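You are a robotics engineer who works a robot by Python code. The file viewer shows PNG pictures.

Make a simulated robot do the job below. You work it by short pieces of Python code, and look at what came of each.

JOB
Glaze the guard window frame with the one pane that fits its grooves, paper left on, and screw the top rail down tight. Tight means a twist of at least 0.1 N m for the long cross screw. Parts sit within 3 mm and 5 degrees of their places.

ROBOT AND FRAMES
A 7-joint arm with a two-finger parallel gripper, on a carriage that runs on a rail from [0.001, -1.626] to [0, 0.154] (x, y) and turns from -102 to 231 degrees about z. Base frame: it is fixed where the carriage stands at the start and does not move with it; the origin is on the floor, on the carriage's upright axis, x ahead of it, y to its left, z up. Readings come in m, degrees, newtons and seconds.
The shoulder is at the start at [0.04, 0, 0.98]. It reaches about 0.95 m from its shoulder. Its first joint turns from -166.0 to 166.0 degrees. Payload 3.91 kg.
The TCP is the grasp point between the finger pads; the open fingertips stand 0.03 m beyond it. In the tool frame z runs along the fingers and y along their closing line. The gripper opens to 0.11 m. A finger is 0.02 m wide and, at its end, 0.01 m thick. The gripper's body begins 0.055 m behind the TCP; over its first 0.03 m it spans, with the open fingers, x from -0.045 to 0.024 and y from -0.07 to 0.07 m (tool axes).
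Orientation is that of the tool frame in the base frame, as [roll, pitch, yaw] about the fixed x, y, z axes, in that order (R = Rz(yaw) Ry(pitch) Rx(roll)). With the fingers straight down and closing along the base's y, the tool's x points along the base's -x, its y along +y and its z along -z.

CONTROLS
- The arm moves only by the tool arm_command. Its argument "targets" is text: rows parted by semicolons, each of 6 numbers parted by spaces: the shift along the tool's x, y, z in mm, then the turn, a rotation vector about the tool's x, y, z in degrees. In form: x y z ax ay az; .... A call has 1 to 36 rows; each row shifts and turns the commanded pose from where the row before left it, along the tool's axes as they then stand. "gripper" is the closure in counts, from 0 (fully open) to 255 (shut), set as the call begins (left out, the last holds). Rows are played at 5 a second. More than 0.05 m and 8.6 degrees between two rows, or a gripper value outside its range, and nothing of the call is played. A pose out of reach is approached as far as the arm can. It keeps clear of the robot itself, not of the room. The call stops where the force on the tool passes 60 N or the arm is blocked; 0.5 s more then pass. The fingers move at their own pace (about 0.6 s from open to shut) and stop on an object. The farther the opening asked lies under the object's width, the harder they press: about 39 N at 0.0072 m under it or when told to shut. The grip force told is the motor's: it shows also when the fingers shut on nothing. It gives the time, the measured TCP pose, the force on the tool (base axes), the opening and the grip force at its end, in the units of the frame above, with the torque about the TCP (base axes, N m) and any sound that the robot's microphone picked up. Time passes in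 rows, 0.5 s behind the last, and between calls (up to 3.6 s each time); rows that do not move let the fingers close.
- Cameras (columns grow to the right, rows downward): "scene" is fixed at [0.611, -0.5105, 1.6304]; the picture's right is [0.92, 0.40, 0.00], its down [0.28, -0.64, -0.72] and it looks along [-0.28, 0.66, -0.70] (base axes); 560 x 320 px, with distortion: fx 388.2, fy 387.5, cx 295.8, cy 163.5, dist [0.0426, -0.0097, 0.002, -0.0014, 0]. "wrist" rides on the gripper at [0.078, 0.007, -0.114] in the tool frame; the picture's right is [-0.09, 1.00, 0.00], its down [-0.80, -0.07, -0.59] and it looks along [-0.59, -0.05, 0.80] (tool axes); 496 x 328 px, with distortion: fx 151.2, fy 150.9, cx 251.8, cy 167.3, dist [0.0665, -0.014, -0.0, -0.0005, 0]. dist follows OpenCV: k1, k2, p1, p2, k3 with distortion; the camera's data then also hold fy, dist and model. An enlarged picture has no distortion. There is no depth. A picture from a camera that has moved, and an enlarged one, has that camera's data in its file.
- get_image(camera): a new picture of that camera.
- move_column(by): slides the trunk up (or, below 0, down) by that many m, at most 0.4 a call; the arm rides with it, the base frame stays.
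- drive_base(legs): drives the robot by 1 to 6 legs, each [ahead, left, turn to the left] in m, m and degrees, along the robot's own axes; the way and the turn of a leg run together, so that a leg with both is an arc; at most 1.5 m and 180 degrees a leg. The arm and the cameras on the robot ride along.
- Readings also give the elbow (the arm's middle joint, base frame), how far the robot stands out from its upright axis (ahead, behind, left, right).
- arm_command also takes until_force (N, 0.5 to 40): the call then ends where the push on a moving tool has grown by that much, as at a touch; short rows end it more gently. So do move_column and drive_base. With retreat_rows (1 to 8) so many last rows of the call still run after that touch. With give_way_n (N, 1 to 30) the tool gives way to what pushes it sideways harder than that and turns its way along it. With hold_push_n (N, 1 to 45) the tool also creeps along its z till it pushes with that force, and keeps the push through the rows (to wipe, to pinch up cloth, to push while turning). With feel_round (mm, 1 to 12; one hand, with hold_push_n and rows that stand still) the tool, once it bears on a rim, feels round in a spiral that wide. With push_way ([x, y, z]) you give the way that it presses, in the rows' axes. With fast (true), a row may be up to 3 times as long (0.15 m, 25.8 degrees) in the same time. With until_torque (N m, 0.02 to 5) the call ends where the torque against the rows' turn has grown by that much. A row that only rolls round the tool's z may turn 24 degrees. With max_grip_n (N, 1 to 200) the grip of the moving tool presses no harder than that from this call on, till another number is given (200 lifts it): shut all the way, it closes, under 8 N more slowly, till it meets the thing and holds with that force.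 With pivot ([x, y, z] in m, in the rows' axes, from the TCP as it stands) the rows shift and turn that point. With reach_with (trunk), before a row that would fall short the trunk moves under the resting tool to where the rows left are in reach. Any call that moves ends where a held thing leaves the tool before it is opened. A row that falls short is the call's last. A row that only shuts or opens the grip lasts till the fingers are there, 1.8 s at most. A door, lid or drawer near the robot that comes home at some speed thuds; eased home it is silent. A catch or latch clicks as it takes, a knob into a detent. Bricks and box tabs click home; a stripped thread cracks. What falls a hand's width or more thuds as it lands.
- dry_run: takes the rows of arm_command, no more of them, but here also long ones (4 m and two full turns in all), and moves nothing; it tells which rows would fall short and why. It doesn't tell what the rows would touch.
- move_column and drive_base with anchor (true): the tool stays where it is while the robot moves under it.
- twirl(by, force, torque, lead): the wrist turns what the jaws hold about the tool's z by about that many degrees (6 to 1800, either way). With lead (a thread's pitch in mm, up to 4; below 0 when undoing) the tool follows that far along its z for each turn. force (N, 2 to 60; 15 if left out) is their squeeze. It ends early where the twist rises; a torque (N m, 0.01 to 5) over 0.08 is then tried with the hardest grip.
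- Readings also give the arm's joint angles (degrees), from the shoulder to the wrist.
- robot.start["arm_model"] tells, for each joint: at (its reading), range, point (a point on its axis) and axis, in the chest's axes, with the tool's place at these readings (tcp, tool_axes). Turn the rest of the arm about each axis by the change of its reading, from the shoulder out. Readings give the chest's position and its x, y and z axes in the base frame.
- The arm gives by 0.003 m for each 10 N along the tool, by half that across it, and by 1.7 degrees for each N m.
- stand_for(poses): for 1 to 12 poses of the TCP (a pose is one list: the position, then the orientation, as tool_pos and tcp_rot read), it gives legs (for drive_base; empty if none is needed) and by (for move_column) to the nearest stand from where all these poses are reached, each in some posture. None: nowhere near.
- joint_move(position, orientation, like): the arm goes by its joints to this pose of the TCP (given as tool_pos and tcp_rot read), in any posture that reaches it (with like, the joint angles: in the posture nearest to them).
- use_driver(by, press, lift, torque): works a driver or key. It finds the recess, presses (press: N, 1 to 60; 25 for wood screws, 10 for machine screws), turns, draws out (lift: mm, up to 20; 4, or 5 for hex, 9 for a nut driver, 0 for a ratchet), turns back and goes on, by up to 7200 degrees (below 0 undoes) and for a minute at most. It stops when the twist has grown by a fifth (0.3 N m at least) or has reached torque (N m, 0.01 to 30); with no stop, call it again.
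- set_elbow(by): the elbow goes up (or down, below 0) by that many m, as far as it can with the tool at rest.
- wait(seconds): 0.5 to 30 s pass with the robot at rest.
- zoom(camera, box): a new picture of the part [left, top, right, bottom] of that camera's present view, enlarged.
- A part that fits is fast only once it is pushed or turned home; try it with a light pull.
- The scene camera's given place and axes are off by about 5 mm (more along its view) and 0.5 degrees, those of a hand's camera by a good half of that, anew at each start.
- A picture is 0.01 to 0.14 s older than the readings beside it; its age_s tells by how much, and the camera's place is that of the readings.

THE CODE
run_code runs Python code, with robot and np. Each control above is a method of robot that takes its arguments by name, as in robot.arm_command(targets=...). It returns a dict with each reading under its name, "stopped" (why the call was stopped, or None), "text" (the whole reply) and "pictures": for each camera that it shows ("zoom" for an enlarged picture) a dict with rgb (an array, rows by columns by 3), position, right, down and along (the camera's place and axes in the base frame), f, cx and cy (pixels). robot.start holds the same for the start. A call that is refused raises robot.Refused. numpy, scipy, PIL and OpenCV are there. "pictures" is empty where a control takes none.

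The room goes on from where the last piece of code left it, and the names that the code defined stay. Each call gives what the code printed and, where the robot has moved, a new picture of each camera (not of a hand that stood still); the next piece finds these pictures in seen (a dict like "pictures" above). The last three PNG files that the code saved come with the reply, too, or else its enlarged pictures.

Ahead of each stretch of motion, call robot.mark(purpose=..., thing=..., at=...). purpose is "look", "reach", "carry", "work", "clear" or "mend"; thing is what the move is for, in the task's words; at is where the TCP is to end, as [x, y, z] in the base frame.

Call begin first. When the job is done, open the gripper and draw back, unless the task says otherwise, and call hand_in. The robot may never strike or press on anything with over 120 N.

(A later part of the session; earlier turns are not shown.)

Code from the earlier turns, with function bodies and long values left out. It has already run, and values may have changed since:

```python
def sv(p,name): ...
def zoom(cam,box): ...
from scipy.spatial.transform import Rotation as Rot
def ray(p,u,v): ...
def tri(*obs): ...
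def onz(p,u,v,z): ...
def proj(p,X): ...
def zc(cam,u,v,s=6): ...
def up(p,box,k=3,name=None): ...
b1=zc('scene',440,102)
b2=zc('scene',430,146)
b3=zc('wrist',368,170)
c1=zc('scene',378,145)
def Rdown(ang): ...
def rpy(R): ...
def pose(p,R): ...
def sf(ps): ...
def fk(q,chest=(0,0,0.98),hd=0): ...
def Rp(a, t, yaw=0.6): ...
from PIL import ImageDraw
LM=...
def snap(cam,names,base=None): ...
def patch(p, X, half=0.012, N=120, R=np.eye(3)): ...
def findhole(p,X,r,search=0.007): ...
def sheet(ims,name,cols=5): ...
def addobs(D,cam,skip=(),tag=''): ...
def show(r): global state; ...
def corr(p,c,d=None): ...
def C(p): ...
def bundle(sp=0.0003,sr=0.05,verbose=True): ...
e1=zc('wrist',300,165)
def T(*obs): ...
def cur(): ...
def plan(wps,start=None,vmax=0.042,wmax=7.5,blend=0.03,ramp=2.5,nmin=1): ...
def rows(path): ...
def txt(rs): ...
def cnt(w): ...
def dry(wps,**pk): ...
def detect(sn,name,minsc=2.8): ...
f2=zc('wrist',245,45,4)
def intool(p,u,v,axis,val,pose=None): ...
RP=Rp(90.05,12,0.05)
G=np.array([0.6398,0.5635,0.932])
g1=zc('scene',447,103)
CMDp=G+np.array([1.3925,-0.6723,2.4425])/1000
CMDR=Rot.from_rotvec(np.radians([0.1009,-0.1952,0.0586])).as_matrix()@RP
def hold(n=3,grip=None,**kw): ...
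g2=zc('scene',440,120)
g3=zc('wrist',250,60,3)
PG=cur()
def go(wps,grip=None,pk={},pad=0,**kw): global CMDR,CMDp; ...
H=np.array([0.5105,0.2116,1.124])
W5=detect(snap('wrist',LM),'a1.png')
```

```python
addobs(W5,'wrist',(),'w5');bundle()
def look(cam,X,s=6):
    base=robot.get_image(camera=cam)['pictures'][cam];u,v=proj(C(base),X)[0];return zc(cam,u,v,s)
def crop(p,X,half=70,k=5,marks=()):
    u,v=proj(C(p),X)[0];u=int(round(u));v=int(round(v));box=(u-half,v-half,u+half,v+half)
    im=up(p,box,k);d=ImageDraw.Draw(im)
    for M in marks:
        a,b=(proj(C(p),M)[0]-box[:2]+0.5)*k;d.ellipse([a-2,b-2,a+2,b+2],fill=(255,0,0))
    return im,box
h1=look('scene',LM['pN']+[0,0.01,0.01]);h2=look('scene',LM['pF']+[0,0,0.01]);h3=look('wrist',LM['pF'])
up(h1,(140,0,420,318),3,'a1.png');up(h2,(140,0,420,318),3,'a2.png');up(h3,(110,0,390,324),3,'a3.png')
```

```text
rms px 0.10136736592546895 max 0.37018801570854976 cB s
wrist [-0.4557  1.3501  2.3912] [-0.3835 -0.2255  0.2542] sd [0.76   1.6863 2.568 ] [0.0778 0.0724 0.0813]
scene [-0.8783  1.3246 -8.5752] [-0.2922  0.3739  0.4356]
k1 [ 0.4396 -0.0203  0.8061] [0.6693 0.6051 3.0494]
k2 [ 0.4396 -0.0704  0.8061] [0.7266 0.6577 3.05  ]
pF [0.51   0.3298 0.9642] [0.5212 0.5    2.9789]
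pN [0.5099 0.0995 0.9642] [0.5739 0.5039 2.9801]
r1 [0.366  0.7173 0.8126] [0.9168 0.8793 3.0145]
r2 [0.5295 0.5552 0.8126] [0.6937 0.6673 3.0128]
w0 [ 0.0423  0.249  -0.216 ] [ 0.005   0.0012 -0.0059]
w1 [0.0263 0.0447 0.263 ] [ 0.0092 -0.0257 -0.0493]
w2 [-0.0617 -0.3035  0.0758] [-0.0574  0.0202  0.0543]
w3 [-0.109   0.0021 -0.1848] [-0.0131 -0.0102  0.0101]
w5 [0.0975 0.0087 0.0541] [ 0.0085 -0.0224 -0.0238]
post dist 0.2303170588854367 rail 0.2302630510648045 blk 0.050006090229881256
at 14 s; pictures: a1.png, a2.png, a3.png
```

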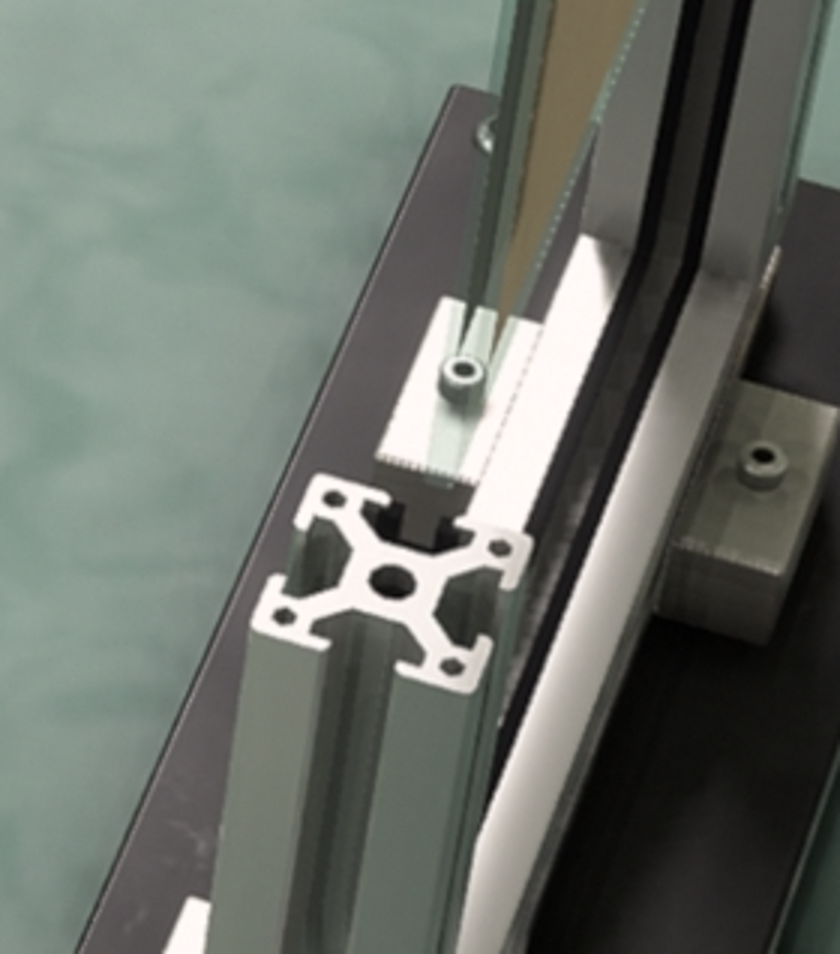

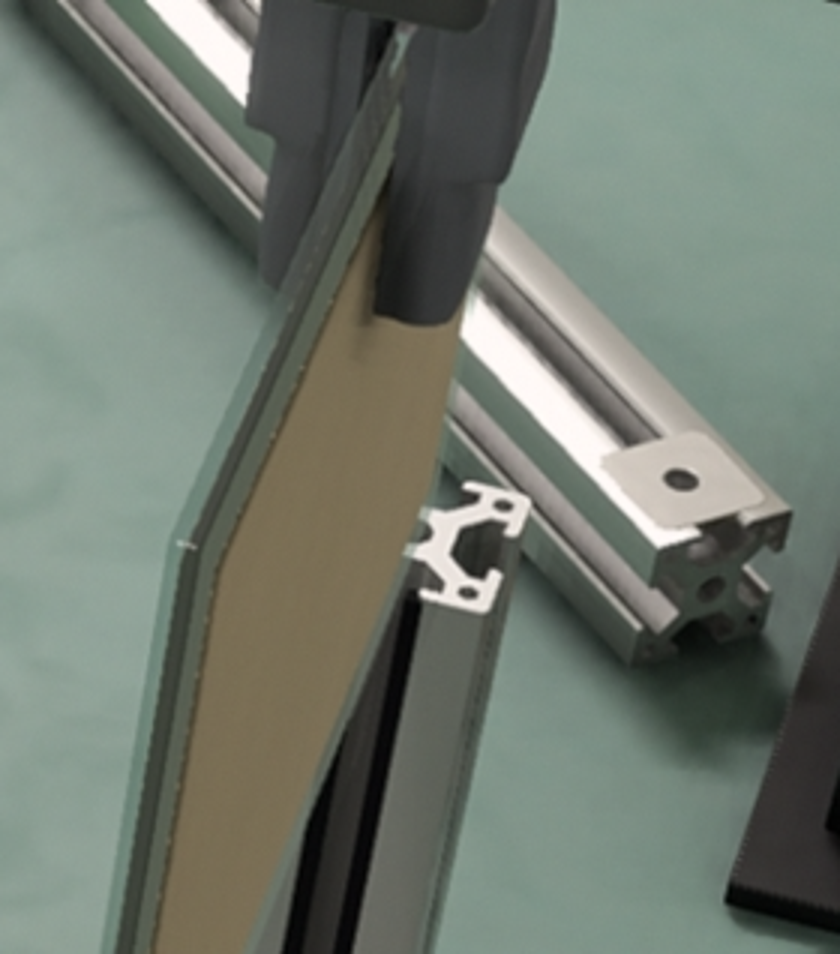

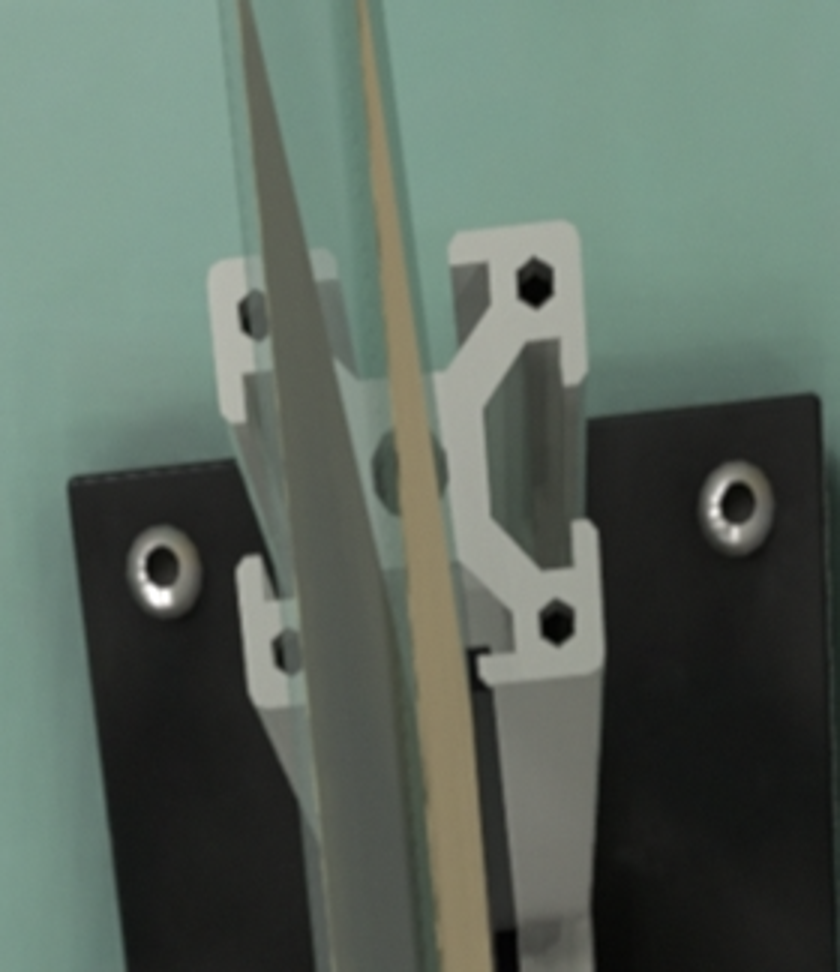

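```python
def px(u,v,x0,k=3,y0=0): return (u+0.5)/k-0.5+x0,(v+0.5)/k-0.5+y0
def onax(p,uv,axis,val):
    o,d=ray(C(p),*uv);return o+d*(val-o[axis])/d[axis]
P,R=cur()
def carried(X,ref=None,now=None):
    ref=ref or PG;P,R=now or cur();return P+R@(ref[1].T@(np.array(X)-ref[0]))
cor={'nb':[0.6400,0.4586,0.7887],'nt':[0.6400,0.4586,0.9427],'fb':[0.6400,0.6728,0.7887],'ft':[0.6400,0.6728,0.9427]}
for k,v in cor.items():print(k,carried(v))
nb=carried(cor['nb']);nt=carried(cor['nt']);fb=carried(cor['fb'])
print('nb seen',onax(h1,px(440,486,140),2,nb[2]),'nt seen',onax(h2,px(185,544,140),2,nt[2]))
print('pN seen',onax(h1,px(393,581,140),2,LM['pN'][2]),'pF seen',onax(h3,px(410,471,110),2,LM['pF'][2]))
print('gasket N',onax(h1,px(402,520,140),2,LM['pN'][2]-0.003),onax(h1,px(438,527,140),2,LM['pN'][2]-0.003))
print('paper L',onax(h3,px(381,570,110),2,fb[2]+0.012),onax(h3,px(420,950,110),2,fb[2]+0.012))
print('paper R',onax(h3,px(441,530,110),2,fb[2]+0.012),onax(h3,px(491,950,110),2,fb[2]+0.012))
print('top L',onax(h3,px(219,5,110),2,nt[2]),onax(h3,px(316,960,110),2,nt[2]))
print('top R',onax(h3,px(335,5,110),2,nt[2]),onax(h3,px(417,960,110),2,nt[2]))
print('core face F',onax(h3,px(440,564,110),2,LM['pF'][2]),'lip',onax(h3,px(478,668,110),2,LM['pF'][2]),'gasket',onax(h3,px(469,650,110),2,LM['pF'][2]-0.004))
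im=up(h3,(200,130,300,260),8,'a1.png');im=up(h1,(235,130,335,215),10,'a2.png')
```

```text
nb [0.5108 0.1071 0.9778]
nt [0.5105 0.1071 1.1318]
fb [0.5105 0.3213 0.9778]
ft [0.5102 0.3213 1.1318]
nb seen [0.513  0.1054 0.9778] nt seen [0.5125 0.1058 1.1318]
pN seen [0.51   0.0996 0.9642] pF seen [0.5096 0.3302 0.9642]
gasket N [0.5075 0.1133 0.9612] [0.5123 0.1139 0.9612]
paper L [0.5075 0.3183 0.9898] [0.508  0.2934 0.9898]
paper R [0.5123 0.3203 0.9898] [0.5136 0.2929 0.9898]
top L [0.5092 0.3028 1.1318] [0.5093 0.2764 1.1318]
top R [0.5129 0.3025 1.1318] [0.5129 0.2761 1.1318]
core face F [0.5115 0.3238 0.9642] lip [0.514  0.3164 0.9642] gasket [0.5133 0.3184 0.9602]
at 14 s; pictures: a1.png, a2.png
```

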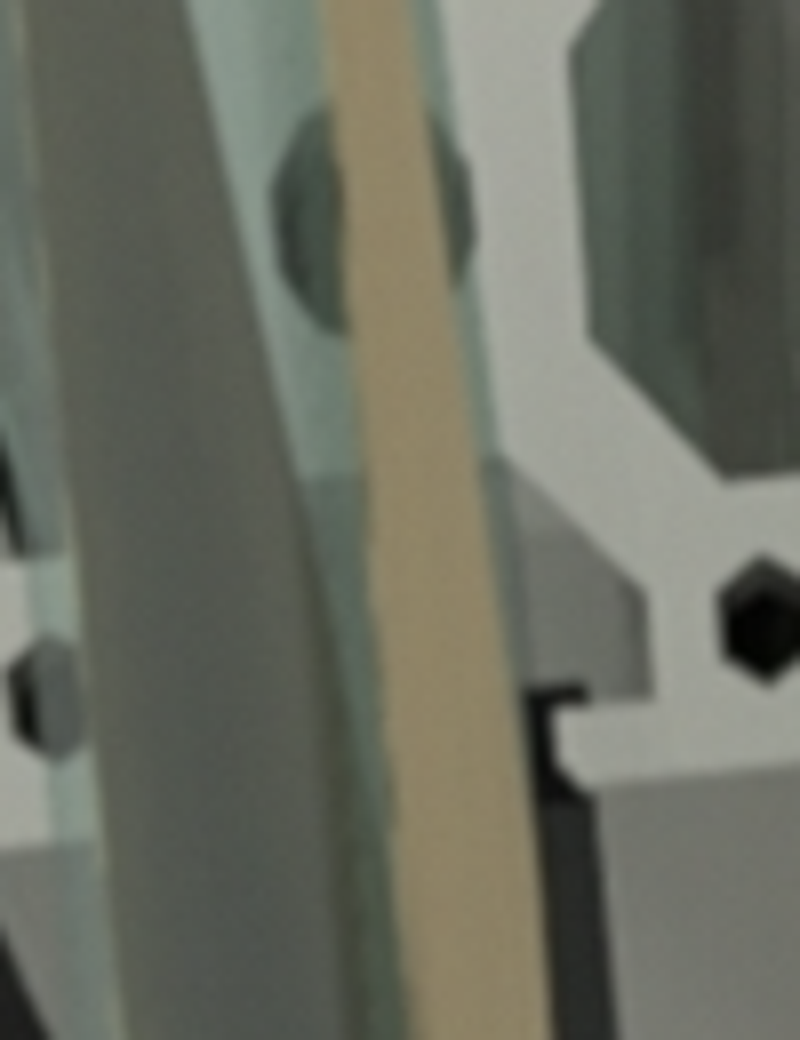

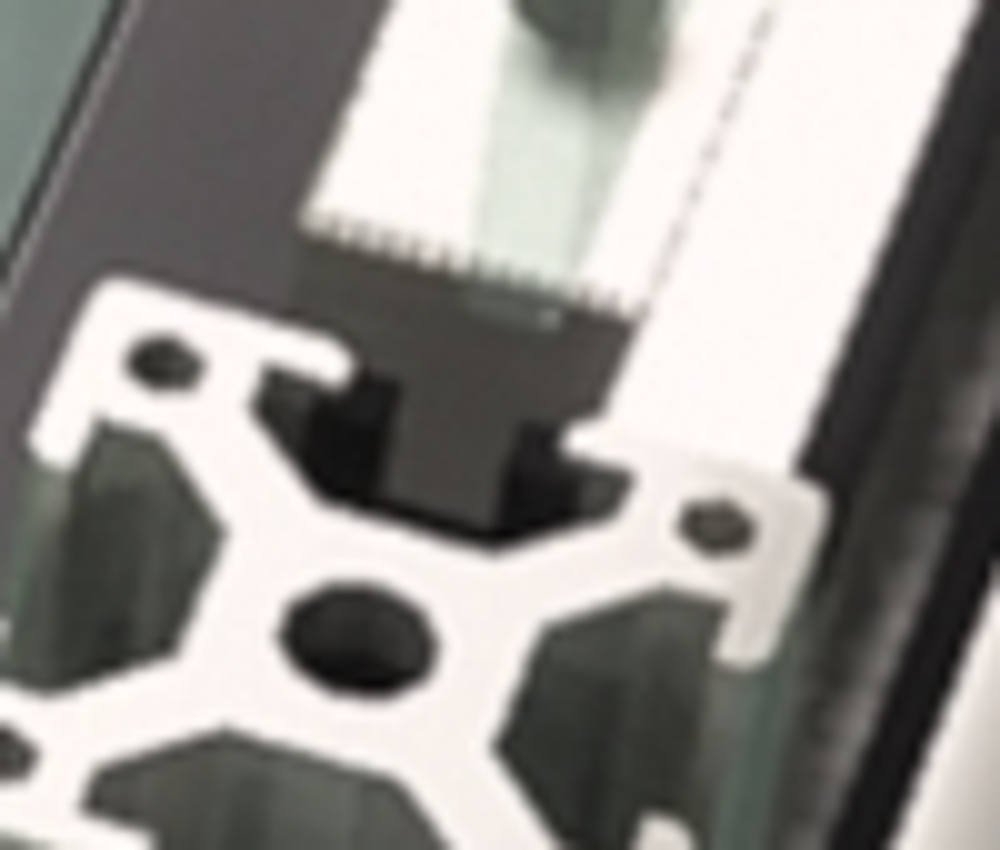

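```python
print('p2 far top',T((b1,603,59),(b3,867,486),(f2,449,56)))
print('p2 near bot',T((b2,488,452),(e1,215,200)))
print('p2 near top',onz(C(e1),272/2,421/2,0.9425))
for uv in ((640,15),(595,125),(520,300),(455,487)): print(onax(h1,px(*uv,140),2,0.977))
print(onax(h1,px(512,310,235,10,130),2,0.977))
im=up(h2,(215,130,320,300),6,'a1.png')
h4=zc('wrist',252,105);up(h4,(150,0,350,324),3,'a2.png')
```

```text
p2 far top (array([0.632 , 0.6728, 0.9427]), array([0.6044, 0.6507, 0.0638]))
p2 near bot (array([0.6407, 0.4583, 0.7886]), array([0.4131, 0.4131]))
p2 near top [0.6341 0.4589 0.9425]
[0.5137 0.2034 0.977 ]
[0.5137 0.1795 0.977 ]
[0.5133 0.143  0.977 ]
[0.5147 0.1068 0.977 ]
[0.5125 0.1067 0.977 ]
at 14 s; pictures: a1.png, a2.png
```

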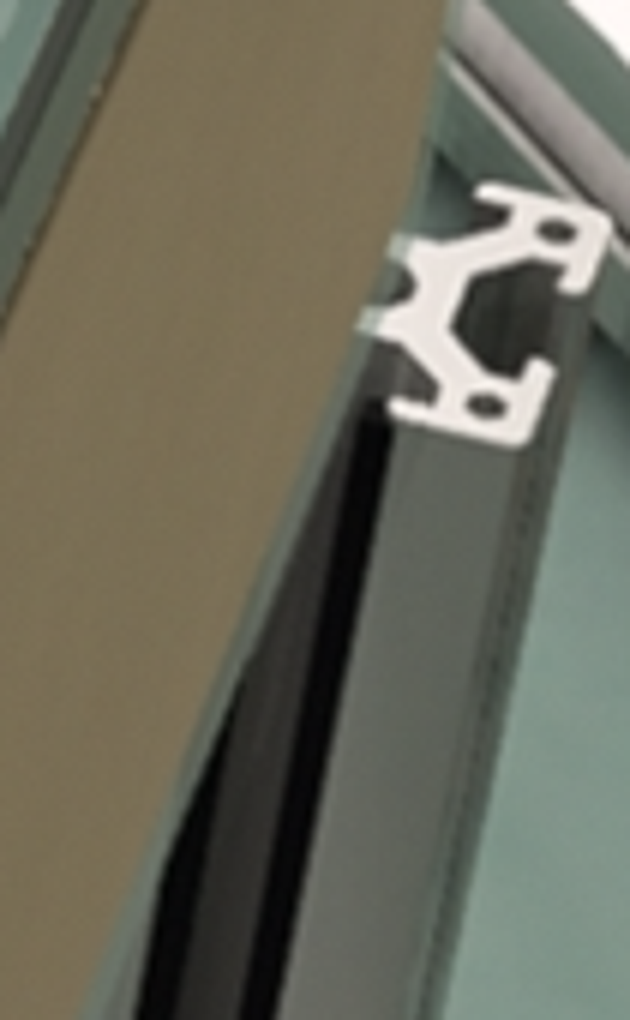

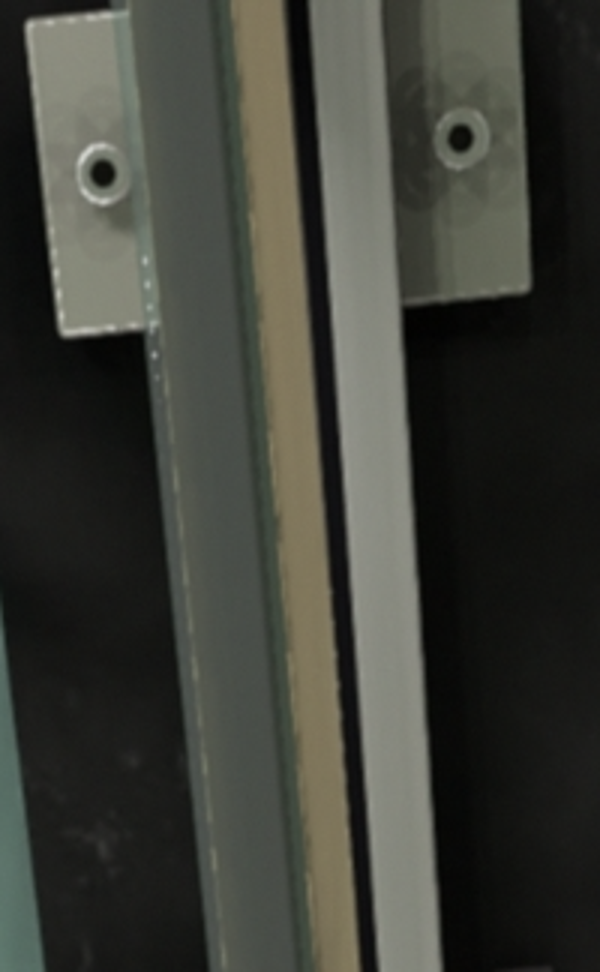

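```python
for uv in ((415,238),(382,328),(238,680),(165,858),(105,1010),(426,205)): print(onax(h2,px(*uv,215,6,130),2,0.977))
print('paper corner',onax(h2,px(416,180,215,6,130),2,0.977+0.012))
print('post F holes',onax(h2,px(555,230,215,6,130),2,0.9642),onax(h2,px(486,404,215,6,130),2,0.9642))
print('post F holes wrist',[onax(h3,px(*uv,110),2,0.9642) for uv in ((536,283),(556,622))])
print('post N holes',[onax(h1,px(*uv,235,10,130),2,0.9642) for uv in ((163,361),(717,525),(358,638))])
```

```text
[0.5135 0.3196 0.977 ]
[0.5138 0.3083 0.977 ]
[0.5138 0.2651 0.977 ]
[0.5138 0.2442 0.977 ]
[0.5139 0.2268 0.977 ]
[0.5133 0.3238 0.977 ]
paper corner [0.5138 0.3111 0.989 ]
post F holes [0.5212 0.341  0.9642] [0.5212 0.3186 0.9642]
post F holes wrist [array([0.5209, 0.3414, 0.9642]), array([0.5208, 0.3189, 0.9642])]
post N holes [array([0.4986, 0.1108, 0.9642]), array([0.5212, 0.1107, 0.9642]), array([0.5099, 0.0995, 0.9642])]
at 14 s; pictures: none, as the robot has not moved
```

```python
def rz(a): return Rot.from_euler('z',a,degrees=True).as_matrix()
RI=rz(-0.35)@RP
r=go([([0.5087,0.2120,1.116],RI),([0.5087,0.2120,1.1085],RI)],pk=dict(vmax=0.005,ramp=1,blend=0.002),until_force=4)
h1=look('scene',LM['pN']+[0,0.01,0.01]);h2=look('scene',LM['pF']+[0,0,0.01]);h3=look('wrist',LM['pF'])
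up(h1,(235,140,335,225),10,'a1.png');up(h2,(215,130,320,300),6,'a2.png');up(h3,(110,0,390,324),3,'a3.png')
```

```text
{'time': 14.9, 'stopped': None, 'tool_pos': [0.5092, 0.2129, 1.1083], 'tcp_rot': [179.9, -12.2, 89.9], 'ft_force': [0.3, 0.0, -1.7], 'ft_torque': [0.0, 0.03, 0.0], 'width': 0.0034, 'grasp_force': 39.4, 'joint angles': [-9.3, 14.5, -9.2, 102.7, 16.1, 63.7, 83.1]}
rows 5 err mm [ 0.5  0.9 -0.2] deg [ 0.1997 -0.0985  0.179 ]
at 15 s; pictures: scene, wrist, a1.png, a2.png, a3.png
```

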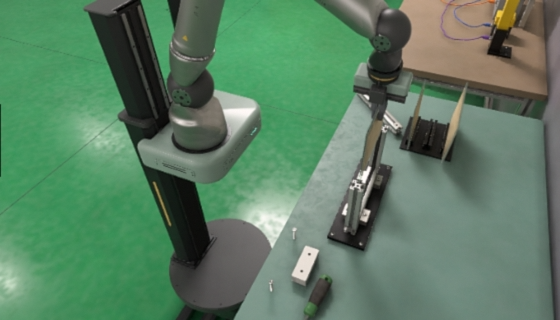

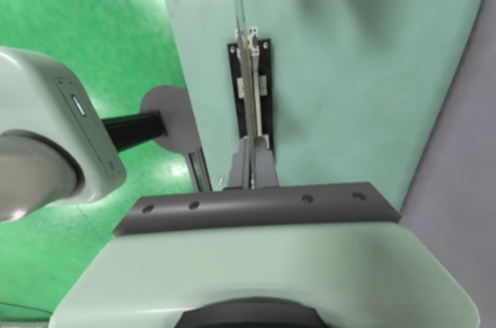

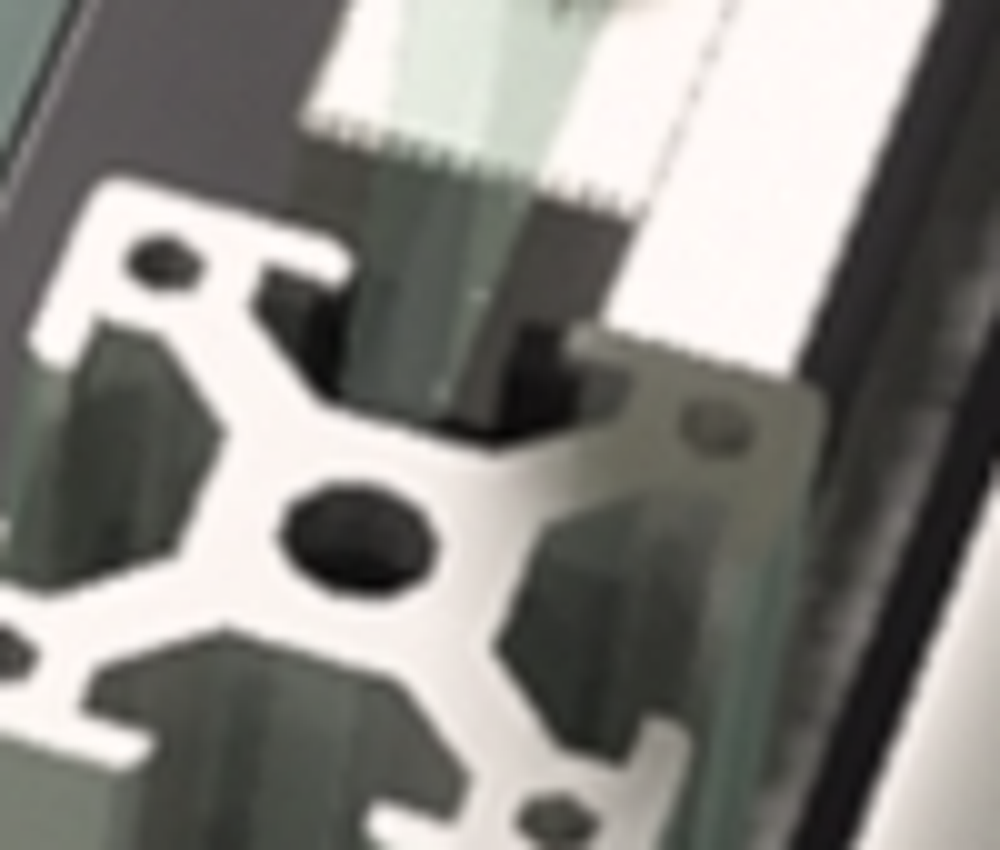

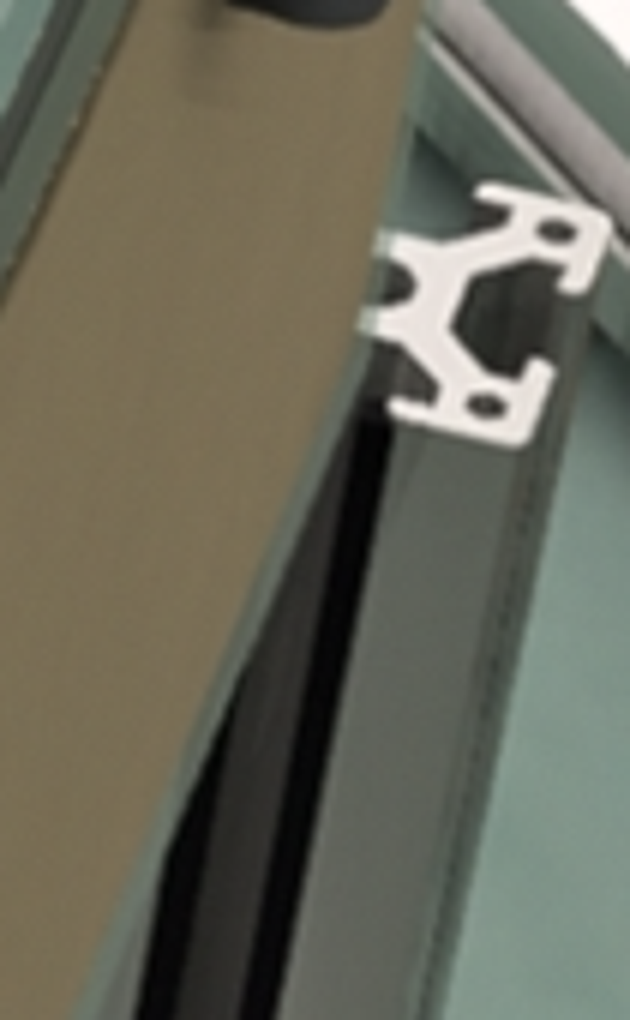

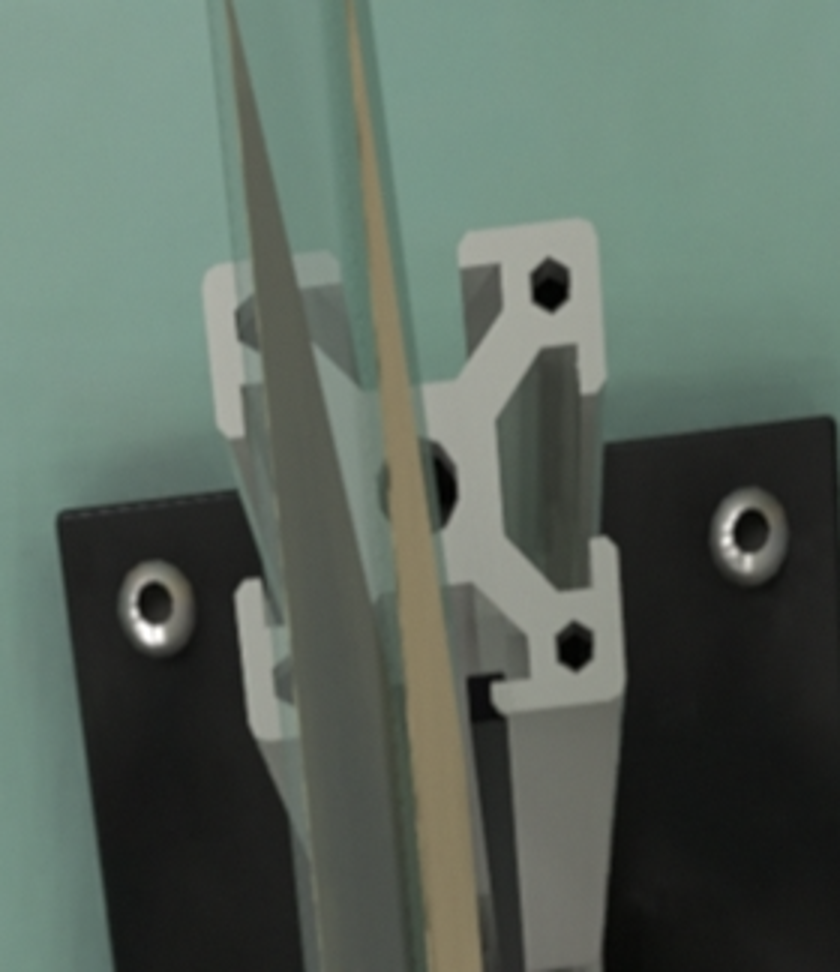

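```python
zb=0.9627
print('near L/R',onax(h1,px(342,398,235,10,140),1,0.1072),onax(h1,px(436,412,235,10,140),1,0.1072))
print('gasket N',onax(h1,px(398,282,235,10,140),1,0.1155),onax(h1,px(522,325,235,10,140),1,0.1155))
for uv in ((370,368),(238,680),(165,858),(100,1010)): print('far edge',onax(h2,px(*uv,215,6,130),2,zb))
print('wrist holes',[onax(h3,px(*uv,110),2,0.9642) for uv in ((550,284),(576,646))])
print('wrist pane R',[onax(h3,px(*uv,110),2,zb) for uv in ((454,640),(461,720),(481,960))])
print('wrist gasket',onax(h3,px(468,678,110),2,0.960),onax(h3,px(471,718,110),2,0.960))
```

```text
near L/R [0.5071 0.1072 0.9634] [0.5108 0.1072 0.9641]
gasket N [0.5071 0.1155 0.9619] [0.5122 0.1155 0.9615]
far edge [0.5119 0.3212 0.9627]
far edge [0.5116 0.2821 0.9627]
far edge [0.5116 0.2607 0.9627]
far edge [0.5115 0.2428 0.9627]
wrist holes [array([0.5214, 0.3403, 0.9642]), array([0.5215, 0.3178, 0.9642])]
wrist pane R [array([0.512 , 0.3195, 0.9627]), array([0.512 , 0.3142, 0.9627]), array([0.512 , 0.2978, 0.9627])]
wrist gasket [0.5128 0.3174 0.96  ] [0.5128 0.3148 0.96  ]
at 15 s; pictures: none, as the robot has not moved
```

```python
RI=rz(-0.22)@RP
r=go([([0.5092,0.2118,1.1075],RI),([0.5092,0.2118,1.085],RI)],pk=dict(vmax=0.004,ramp=1,blend=0.001),until_force=5)
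h1=look('scene',LM['pN']+[0,0.01,0.01]);h3=look('wrist',LM['pF'])
up(h1,(235,140,335,225),10,'a1.png');up(h3,(110,0,390,324),3,'a3.png')
```

```text
{'time': 16.6, 'stopped': None, 'tool_pos': [0.5095, 0.2129, 1.0843], 'tcp_rot': [179.8, -12.1, 90.0], 'ft_force': [1.2, 0.7, -1.2], 'ft_torque': [0.01, -0.1, 0.09], 'width': 0.0034, 'grasp_force': 38.7, 'joint angles': [-9.2, 15.9, -9.0, 105.0, 16.8, 60.0, 81.9]}
rows 7 err mm [ 0.3  1.1 -0.7] deg [ 0.0997 -0.1957  0.1282]
at 17 s; pictures: scene, wrist, a1.png, a3.png
```

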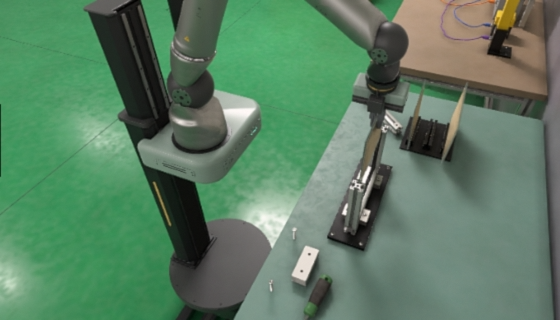

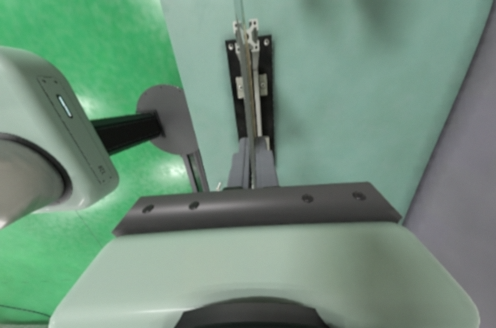

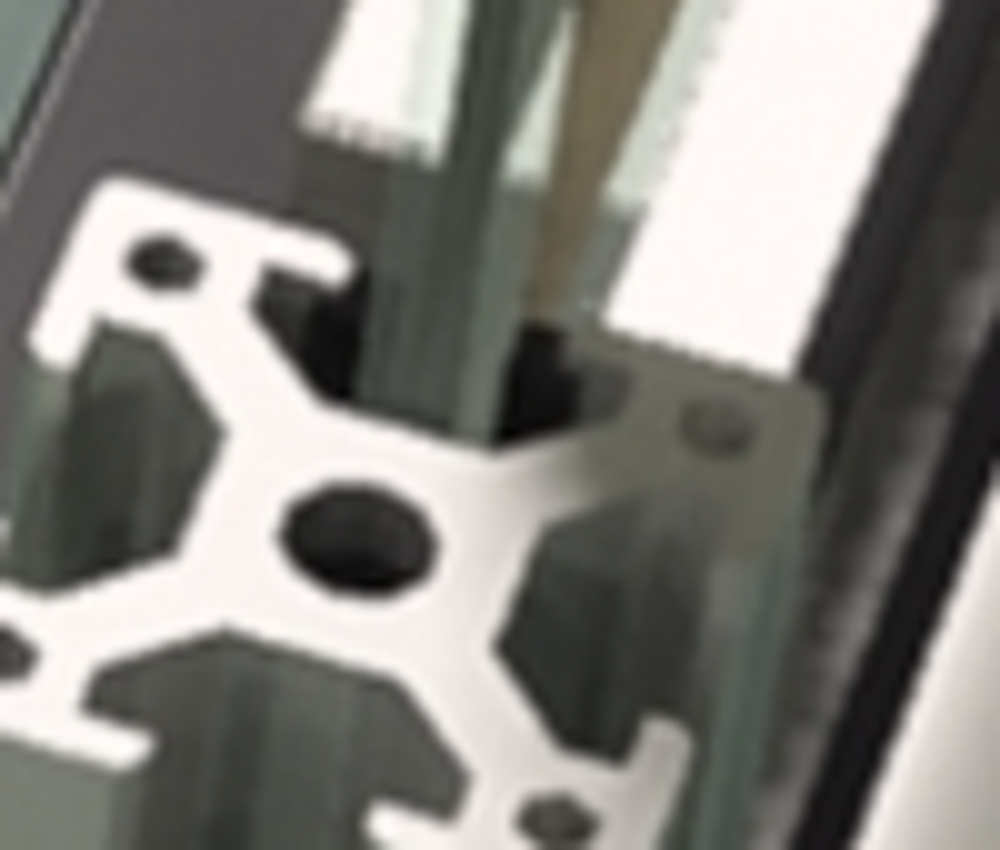

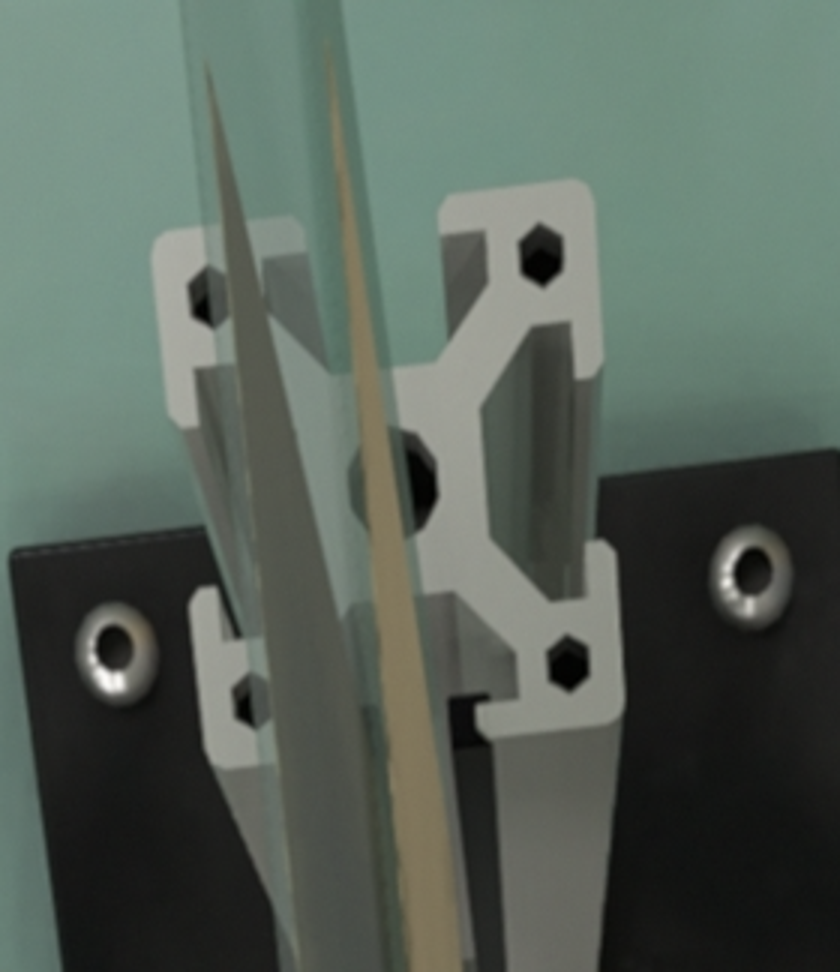

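```python
RI2=Rot.from_euler('y',0.15,degrees=True).as_matrix()@RI
r=go([([0.5097,0.2116,0.975],RI2),([0.5097,0.2116,0.954],RI2)],pk=dict(vmax=0.005,ramp=1,blend=0.001),until_force=7)
h1=look('scene',[0.51,0.2,0.93],3);h3=look('wrist',LM['pF'],4)
up(h1,(0,0,560,318),2,'a1.png');up(h3,(0,0,496,324),2,'a3.png')
```

```text
{'time': 22.7, 'stopped': "stopped in row 28: the force on the tool changed by as much as was asked; the commanded pose now lies on the row's line, as far along as the tool got", 'tool_pos': [0.5091, 0.2118, 0.9611], 'tcp_rot': [-180.0, -12.1, 90.0], 'ft_force': [2.6, 2.0, -1.0], 'ft_torque': [0.13, -0.15, -0.04], 'width': 0.0034, 'grasp_force': 39.5, 'joint angles': [-7.1, 26.2, -6.9, 112.1, 22.0, 43.9, 74.6]}
time: 22.7
tool_pos: [0.5091, 0.2118, 0.9611]
tcp_rot: [-180.0, -12.1, 90.0]
ft_force: [2.6, 2.0, -1.0]
ft_torque: [0.13, -0.15, -0.04]
width: 0.0034
grasp_force: 39.5
joint angles: [-7.1, 26.2, -6.9, 112.1, 22.0, 43.9, 74.6]
elbow: [0.24, 0.1786, 1.4012]
joints allow a turn about the tool's z of: [130.0, -320.0]
trunk travel left (down, up): [-0.525, 0.065]
robot x, y, heading: [-0.0012, 0.1588, -0.1]
stands out: [0.565, 0.209, 0.269, 1.994]
chest position: [0.0006, 0.157, 1.0804]
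chest axes: [[1.0, -0.0019, -0.0002], [0.0019, 1.0, -0.0001], [0.0002, 0.0001, 1.0]]
stopped in row 28: the force on the tool changed by as much as was asked; the commanded pose now lies on the row's line, as far along as the tool got
rows 28 err mm [-0.6  0.2  7.1] deg [ 0.1002 -0.1501  0.1699]
at 23 s; pictures: scene, wrist, a1.png, a3.png
```

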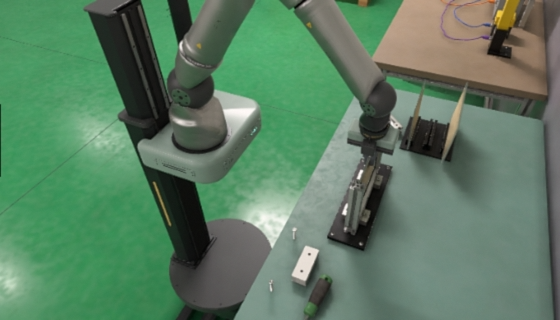

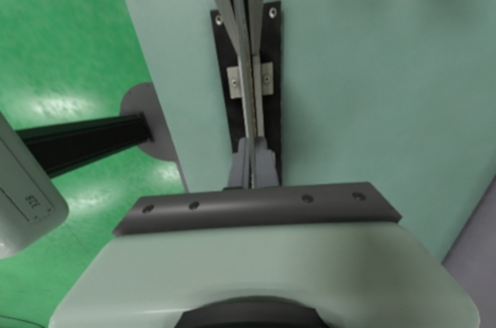

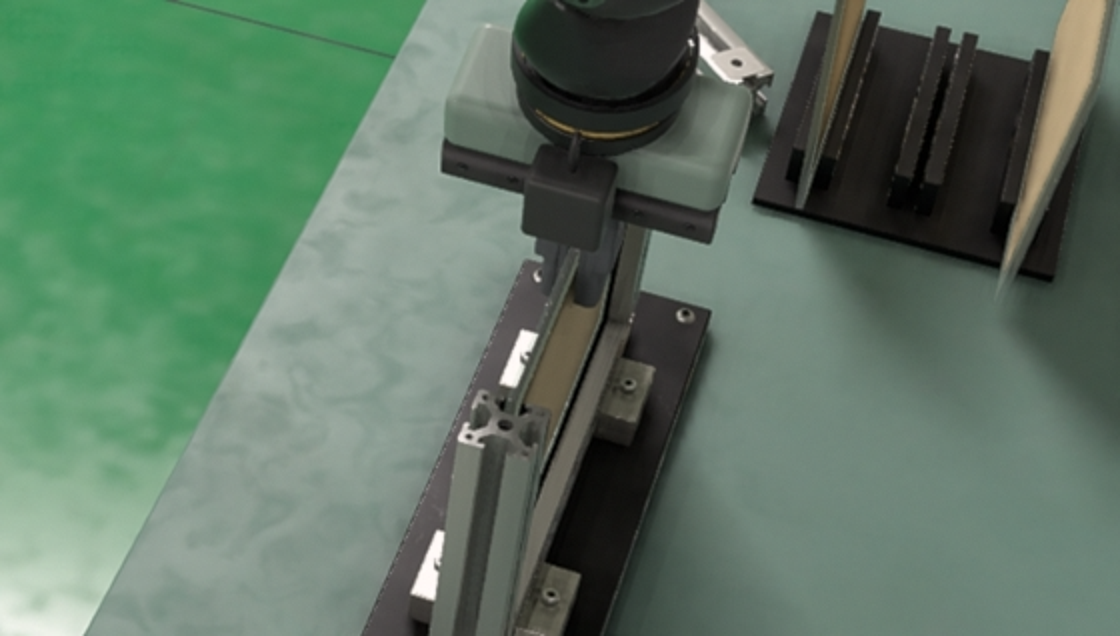

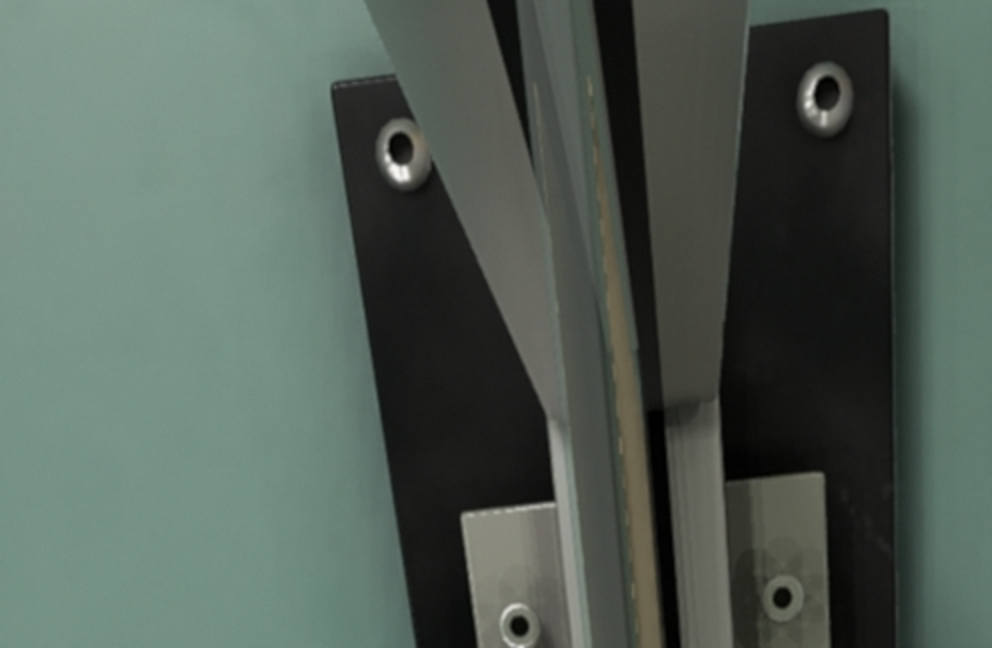

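```python
print('post foot',onax(h3,(718/2,400/2),1,0.3148),'scene',onax(c1,(446/2,572/2),1,0.3148))
print('pane bottom',carried(cor['nb']),carried(cor['fb']),'top',carried(cor['nt']))
h1=look('scene',LM['pN']+[0,0.01,0.01]);up(h1,(235,130,335,215),10,'a1.png')
W6=detect(snap('wrist',['bB','bC','cA','cB']),'a2.png')
```

```text
post foot [0.5267 0.3148 0.818 ] scene [0.4957 0.3148 0.8239]
pane bottom [0.5082 0.1078 0.8162] [0.5093 0.322  0.8162] top [0.5082 0.1078 0.9702]
at 23 s; pictures: a1.png, a2.png
```

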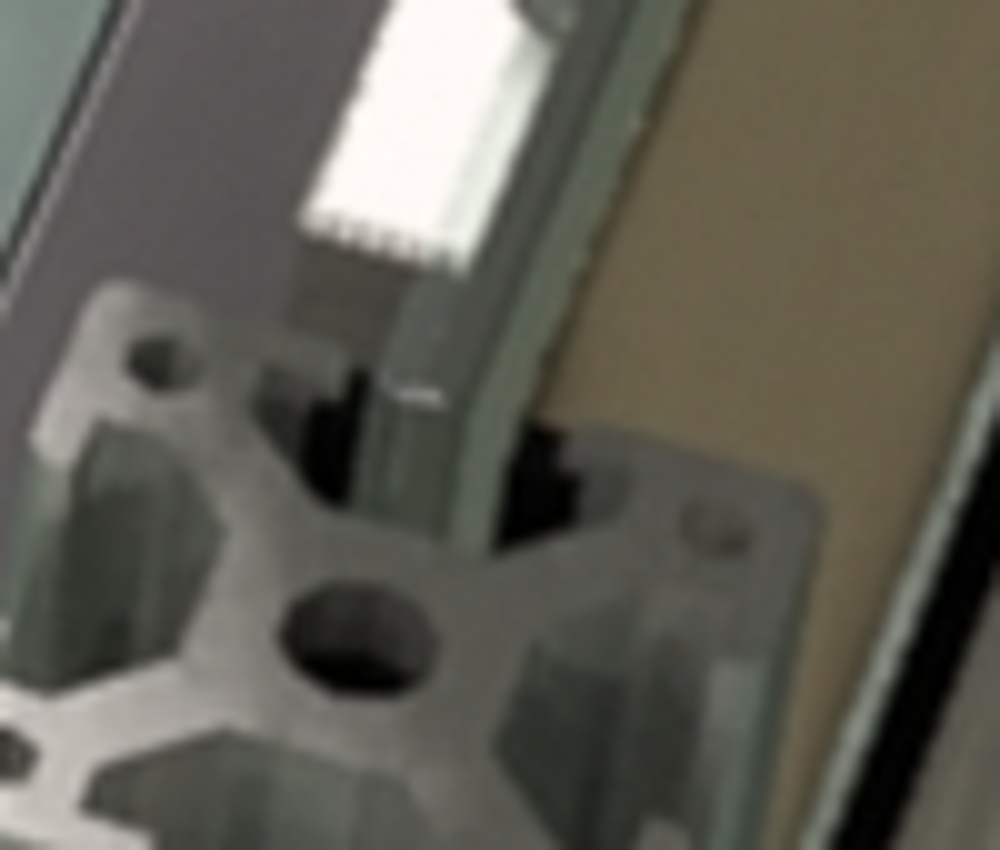

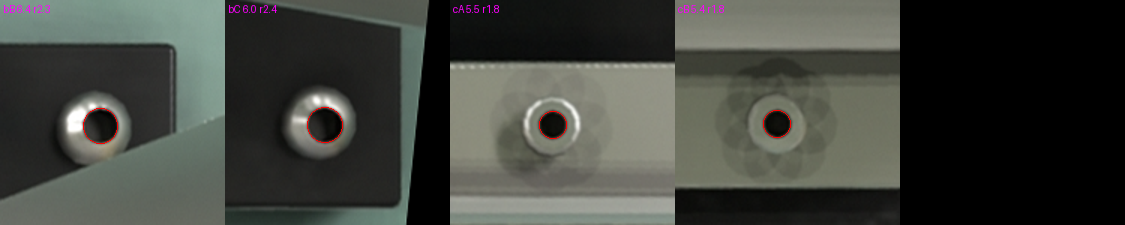

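```python
mid=(LM['r1']+LM['r2'])/2;dv=LM['r1']-LM['r2'];hd=np.degrees(np.arctan2(dv[1],dv[0]));print(mid,hd)
RR=Rdown(hd)
wps=[(CMDp+[0,-0.005,0.075],CMDR),([0.48,0.43,1.045],Rdown(115)),([mid[0],mid[1],1.0],RR),([mid[0],mid[1],0.95],RR)]
print(robot.dry_run(targets=txt(rows(plan(wps+[([mid[0],mid[1],0.815],RR)],start=(CMDp,CMDR)))))['text'])
robot.mark(purpose='clear',thing='the pane, now in the frame',at=[float(v) for v in CMDp+[0,-0.005,0.075]])
r=hold(2,cnt(0.056))
robot.mark(purpose='reach',thing='the top rail',at=[float(mid[0]),float(mid[1]),0.815])
r=go(wps,pad=1)
W7=detect(snap('wrist',LM),'a1.png')
```

```text
[0.4478 0.6362 0.8126] 135.25519033691194
every row is in reach
{'time': 23.7, 'stopped': None, 'tool_pos': [0.5085, 0.2111, 0.9613], 'tcp_rot': [-179.7, -12.1, 90.0], 'ft_force': [-0.5, -0.2, -0.7], 'ft_torque': [0.04, -0.01, 0.0], 'width': 0.0559, 'grasp_force': 0.1, 'joint angles': [-7.2, 26.4, -7.0, 111.9, 21.8, 44.2, 74.8]}
meas-cmd [-0.6 -0.7  0.2] [-0.      0.2933  0.0629]
{'time': 27.4, 'stopped': None, 'tool_pos': [0.4463, 0.6351, 0.9498], 'tcp_rot': [-179.8, -0.3, 135.1], 'ft_force': [-0.2, -0.3, 0.6], 'ft_torque': [0.01, 0.0, 0.0], 'width': 0.0559, 'grasp_force': 0.1, 'joint angles': [-47.4, 46.8, 3.7, 75.1, -2.8, 58.4, 96.2]}
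rows 17 err mm [-1.4659 -1.1323 -0.2   ] deg [ 0.0696  0.3538 -0.1547]
at 27 s; pictures: scene, wrist, a1.png
```

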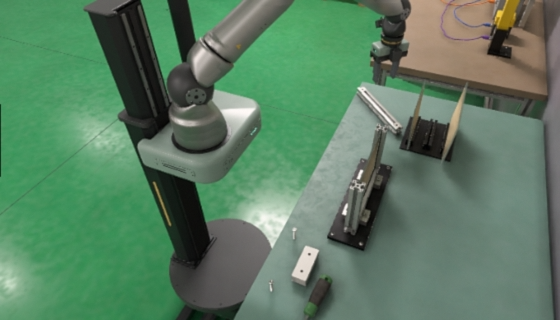

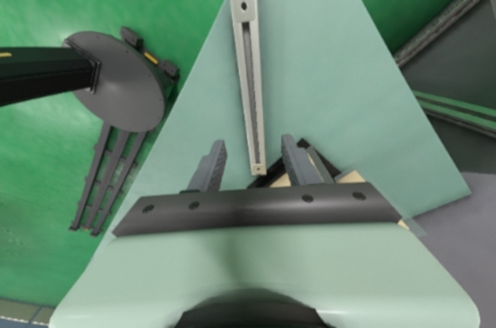

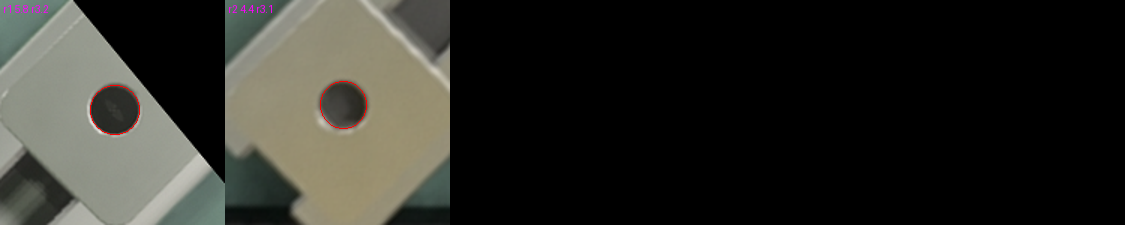

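```python
addobs(W7,'wrist',(),'w7');bundle()
P7=cur()
i1=zc('wrist',254,160);i2=look('scene',P7[0]+P7[1][:,2]*0.02);i3=look('scene',LM['r2'])
up(i1,(0,0,496,324),2,'a1.png');up(i2,(140,50,420,270),4,'a2.png');up(i3,(220,110,340,230),8,'a3.png')
```

```text
rms px 0.10251297723119984 max 0.3705680812257697 cB s
wrist [-0.5541  0.8869  2.6681] [-0.394  -0.1933  0.2217] sd [0.7399 1.548  2.2844] [0.07   0.0654 0.0707]
scene [-0.4711  1.9776 -8.9739] [-0.2994  0.3439  0.4062]
k1 [ 0.4398 -0.0206  0.805 ] [0.6174 0.557  2.6058]
k2 [ 0.4398 -0.0707  0.805 ] [0.6617 0.6051 2.6055]
pF [0.51   0.3299 0.9633] [0.5093 0.4587 2.5767]
pN [0.5101 0.0994 0.9633] [0.5407 0.4717 2.5757]
r1 [0.3656 0.7177 0.8115] [0.8281 0.6624 2.577 ]
r2 [0.5294 0.5555 0.8115] [0.6255 0.5332 2.5742]
w0 [ 0.0493  0.1905 -0.2974] [-0.0065  0.0101 -0.0103]
w1 [-0.0137  0.0501  0.1976] [ 0.0042 -0.0097 -0.051 ]
w2 [-0.1065 -0.2968  0.0815] [-0.0623  0.0346  0.0525]
w3 [-0.164   0.1171 -0.3331] [-0.0029 -0.0191  0.0057]
w5 [ 0.1028 -0.0631  0.0285] [-0.0085 -0.0235 -0.0235]
w7 [ 0.1234 -0.0023  0.2774] [-0.0148 -0.0294  0.0099]
post dist 0.23051330445571513 rail 0.2304822638270322 blk 0.050051472006884805
at 27 s; pictures: a1.png, a2.png, a3.png
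```

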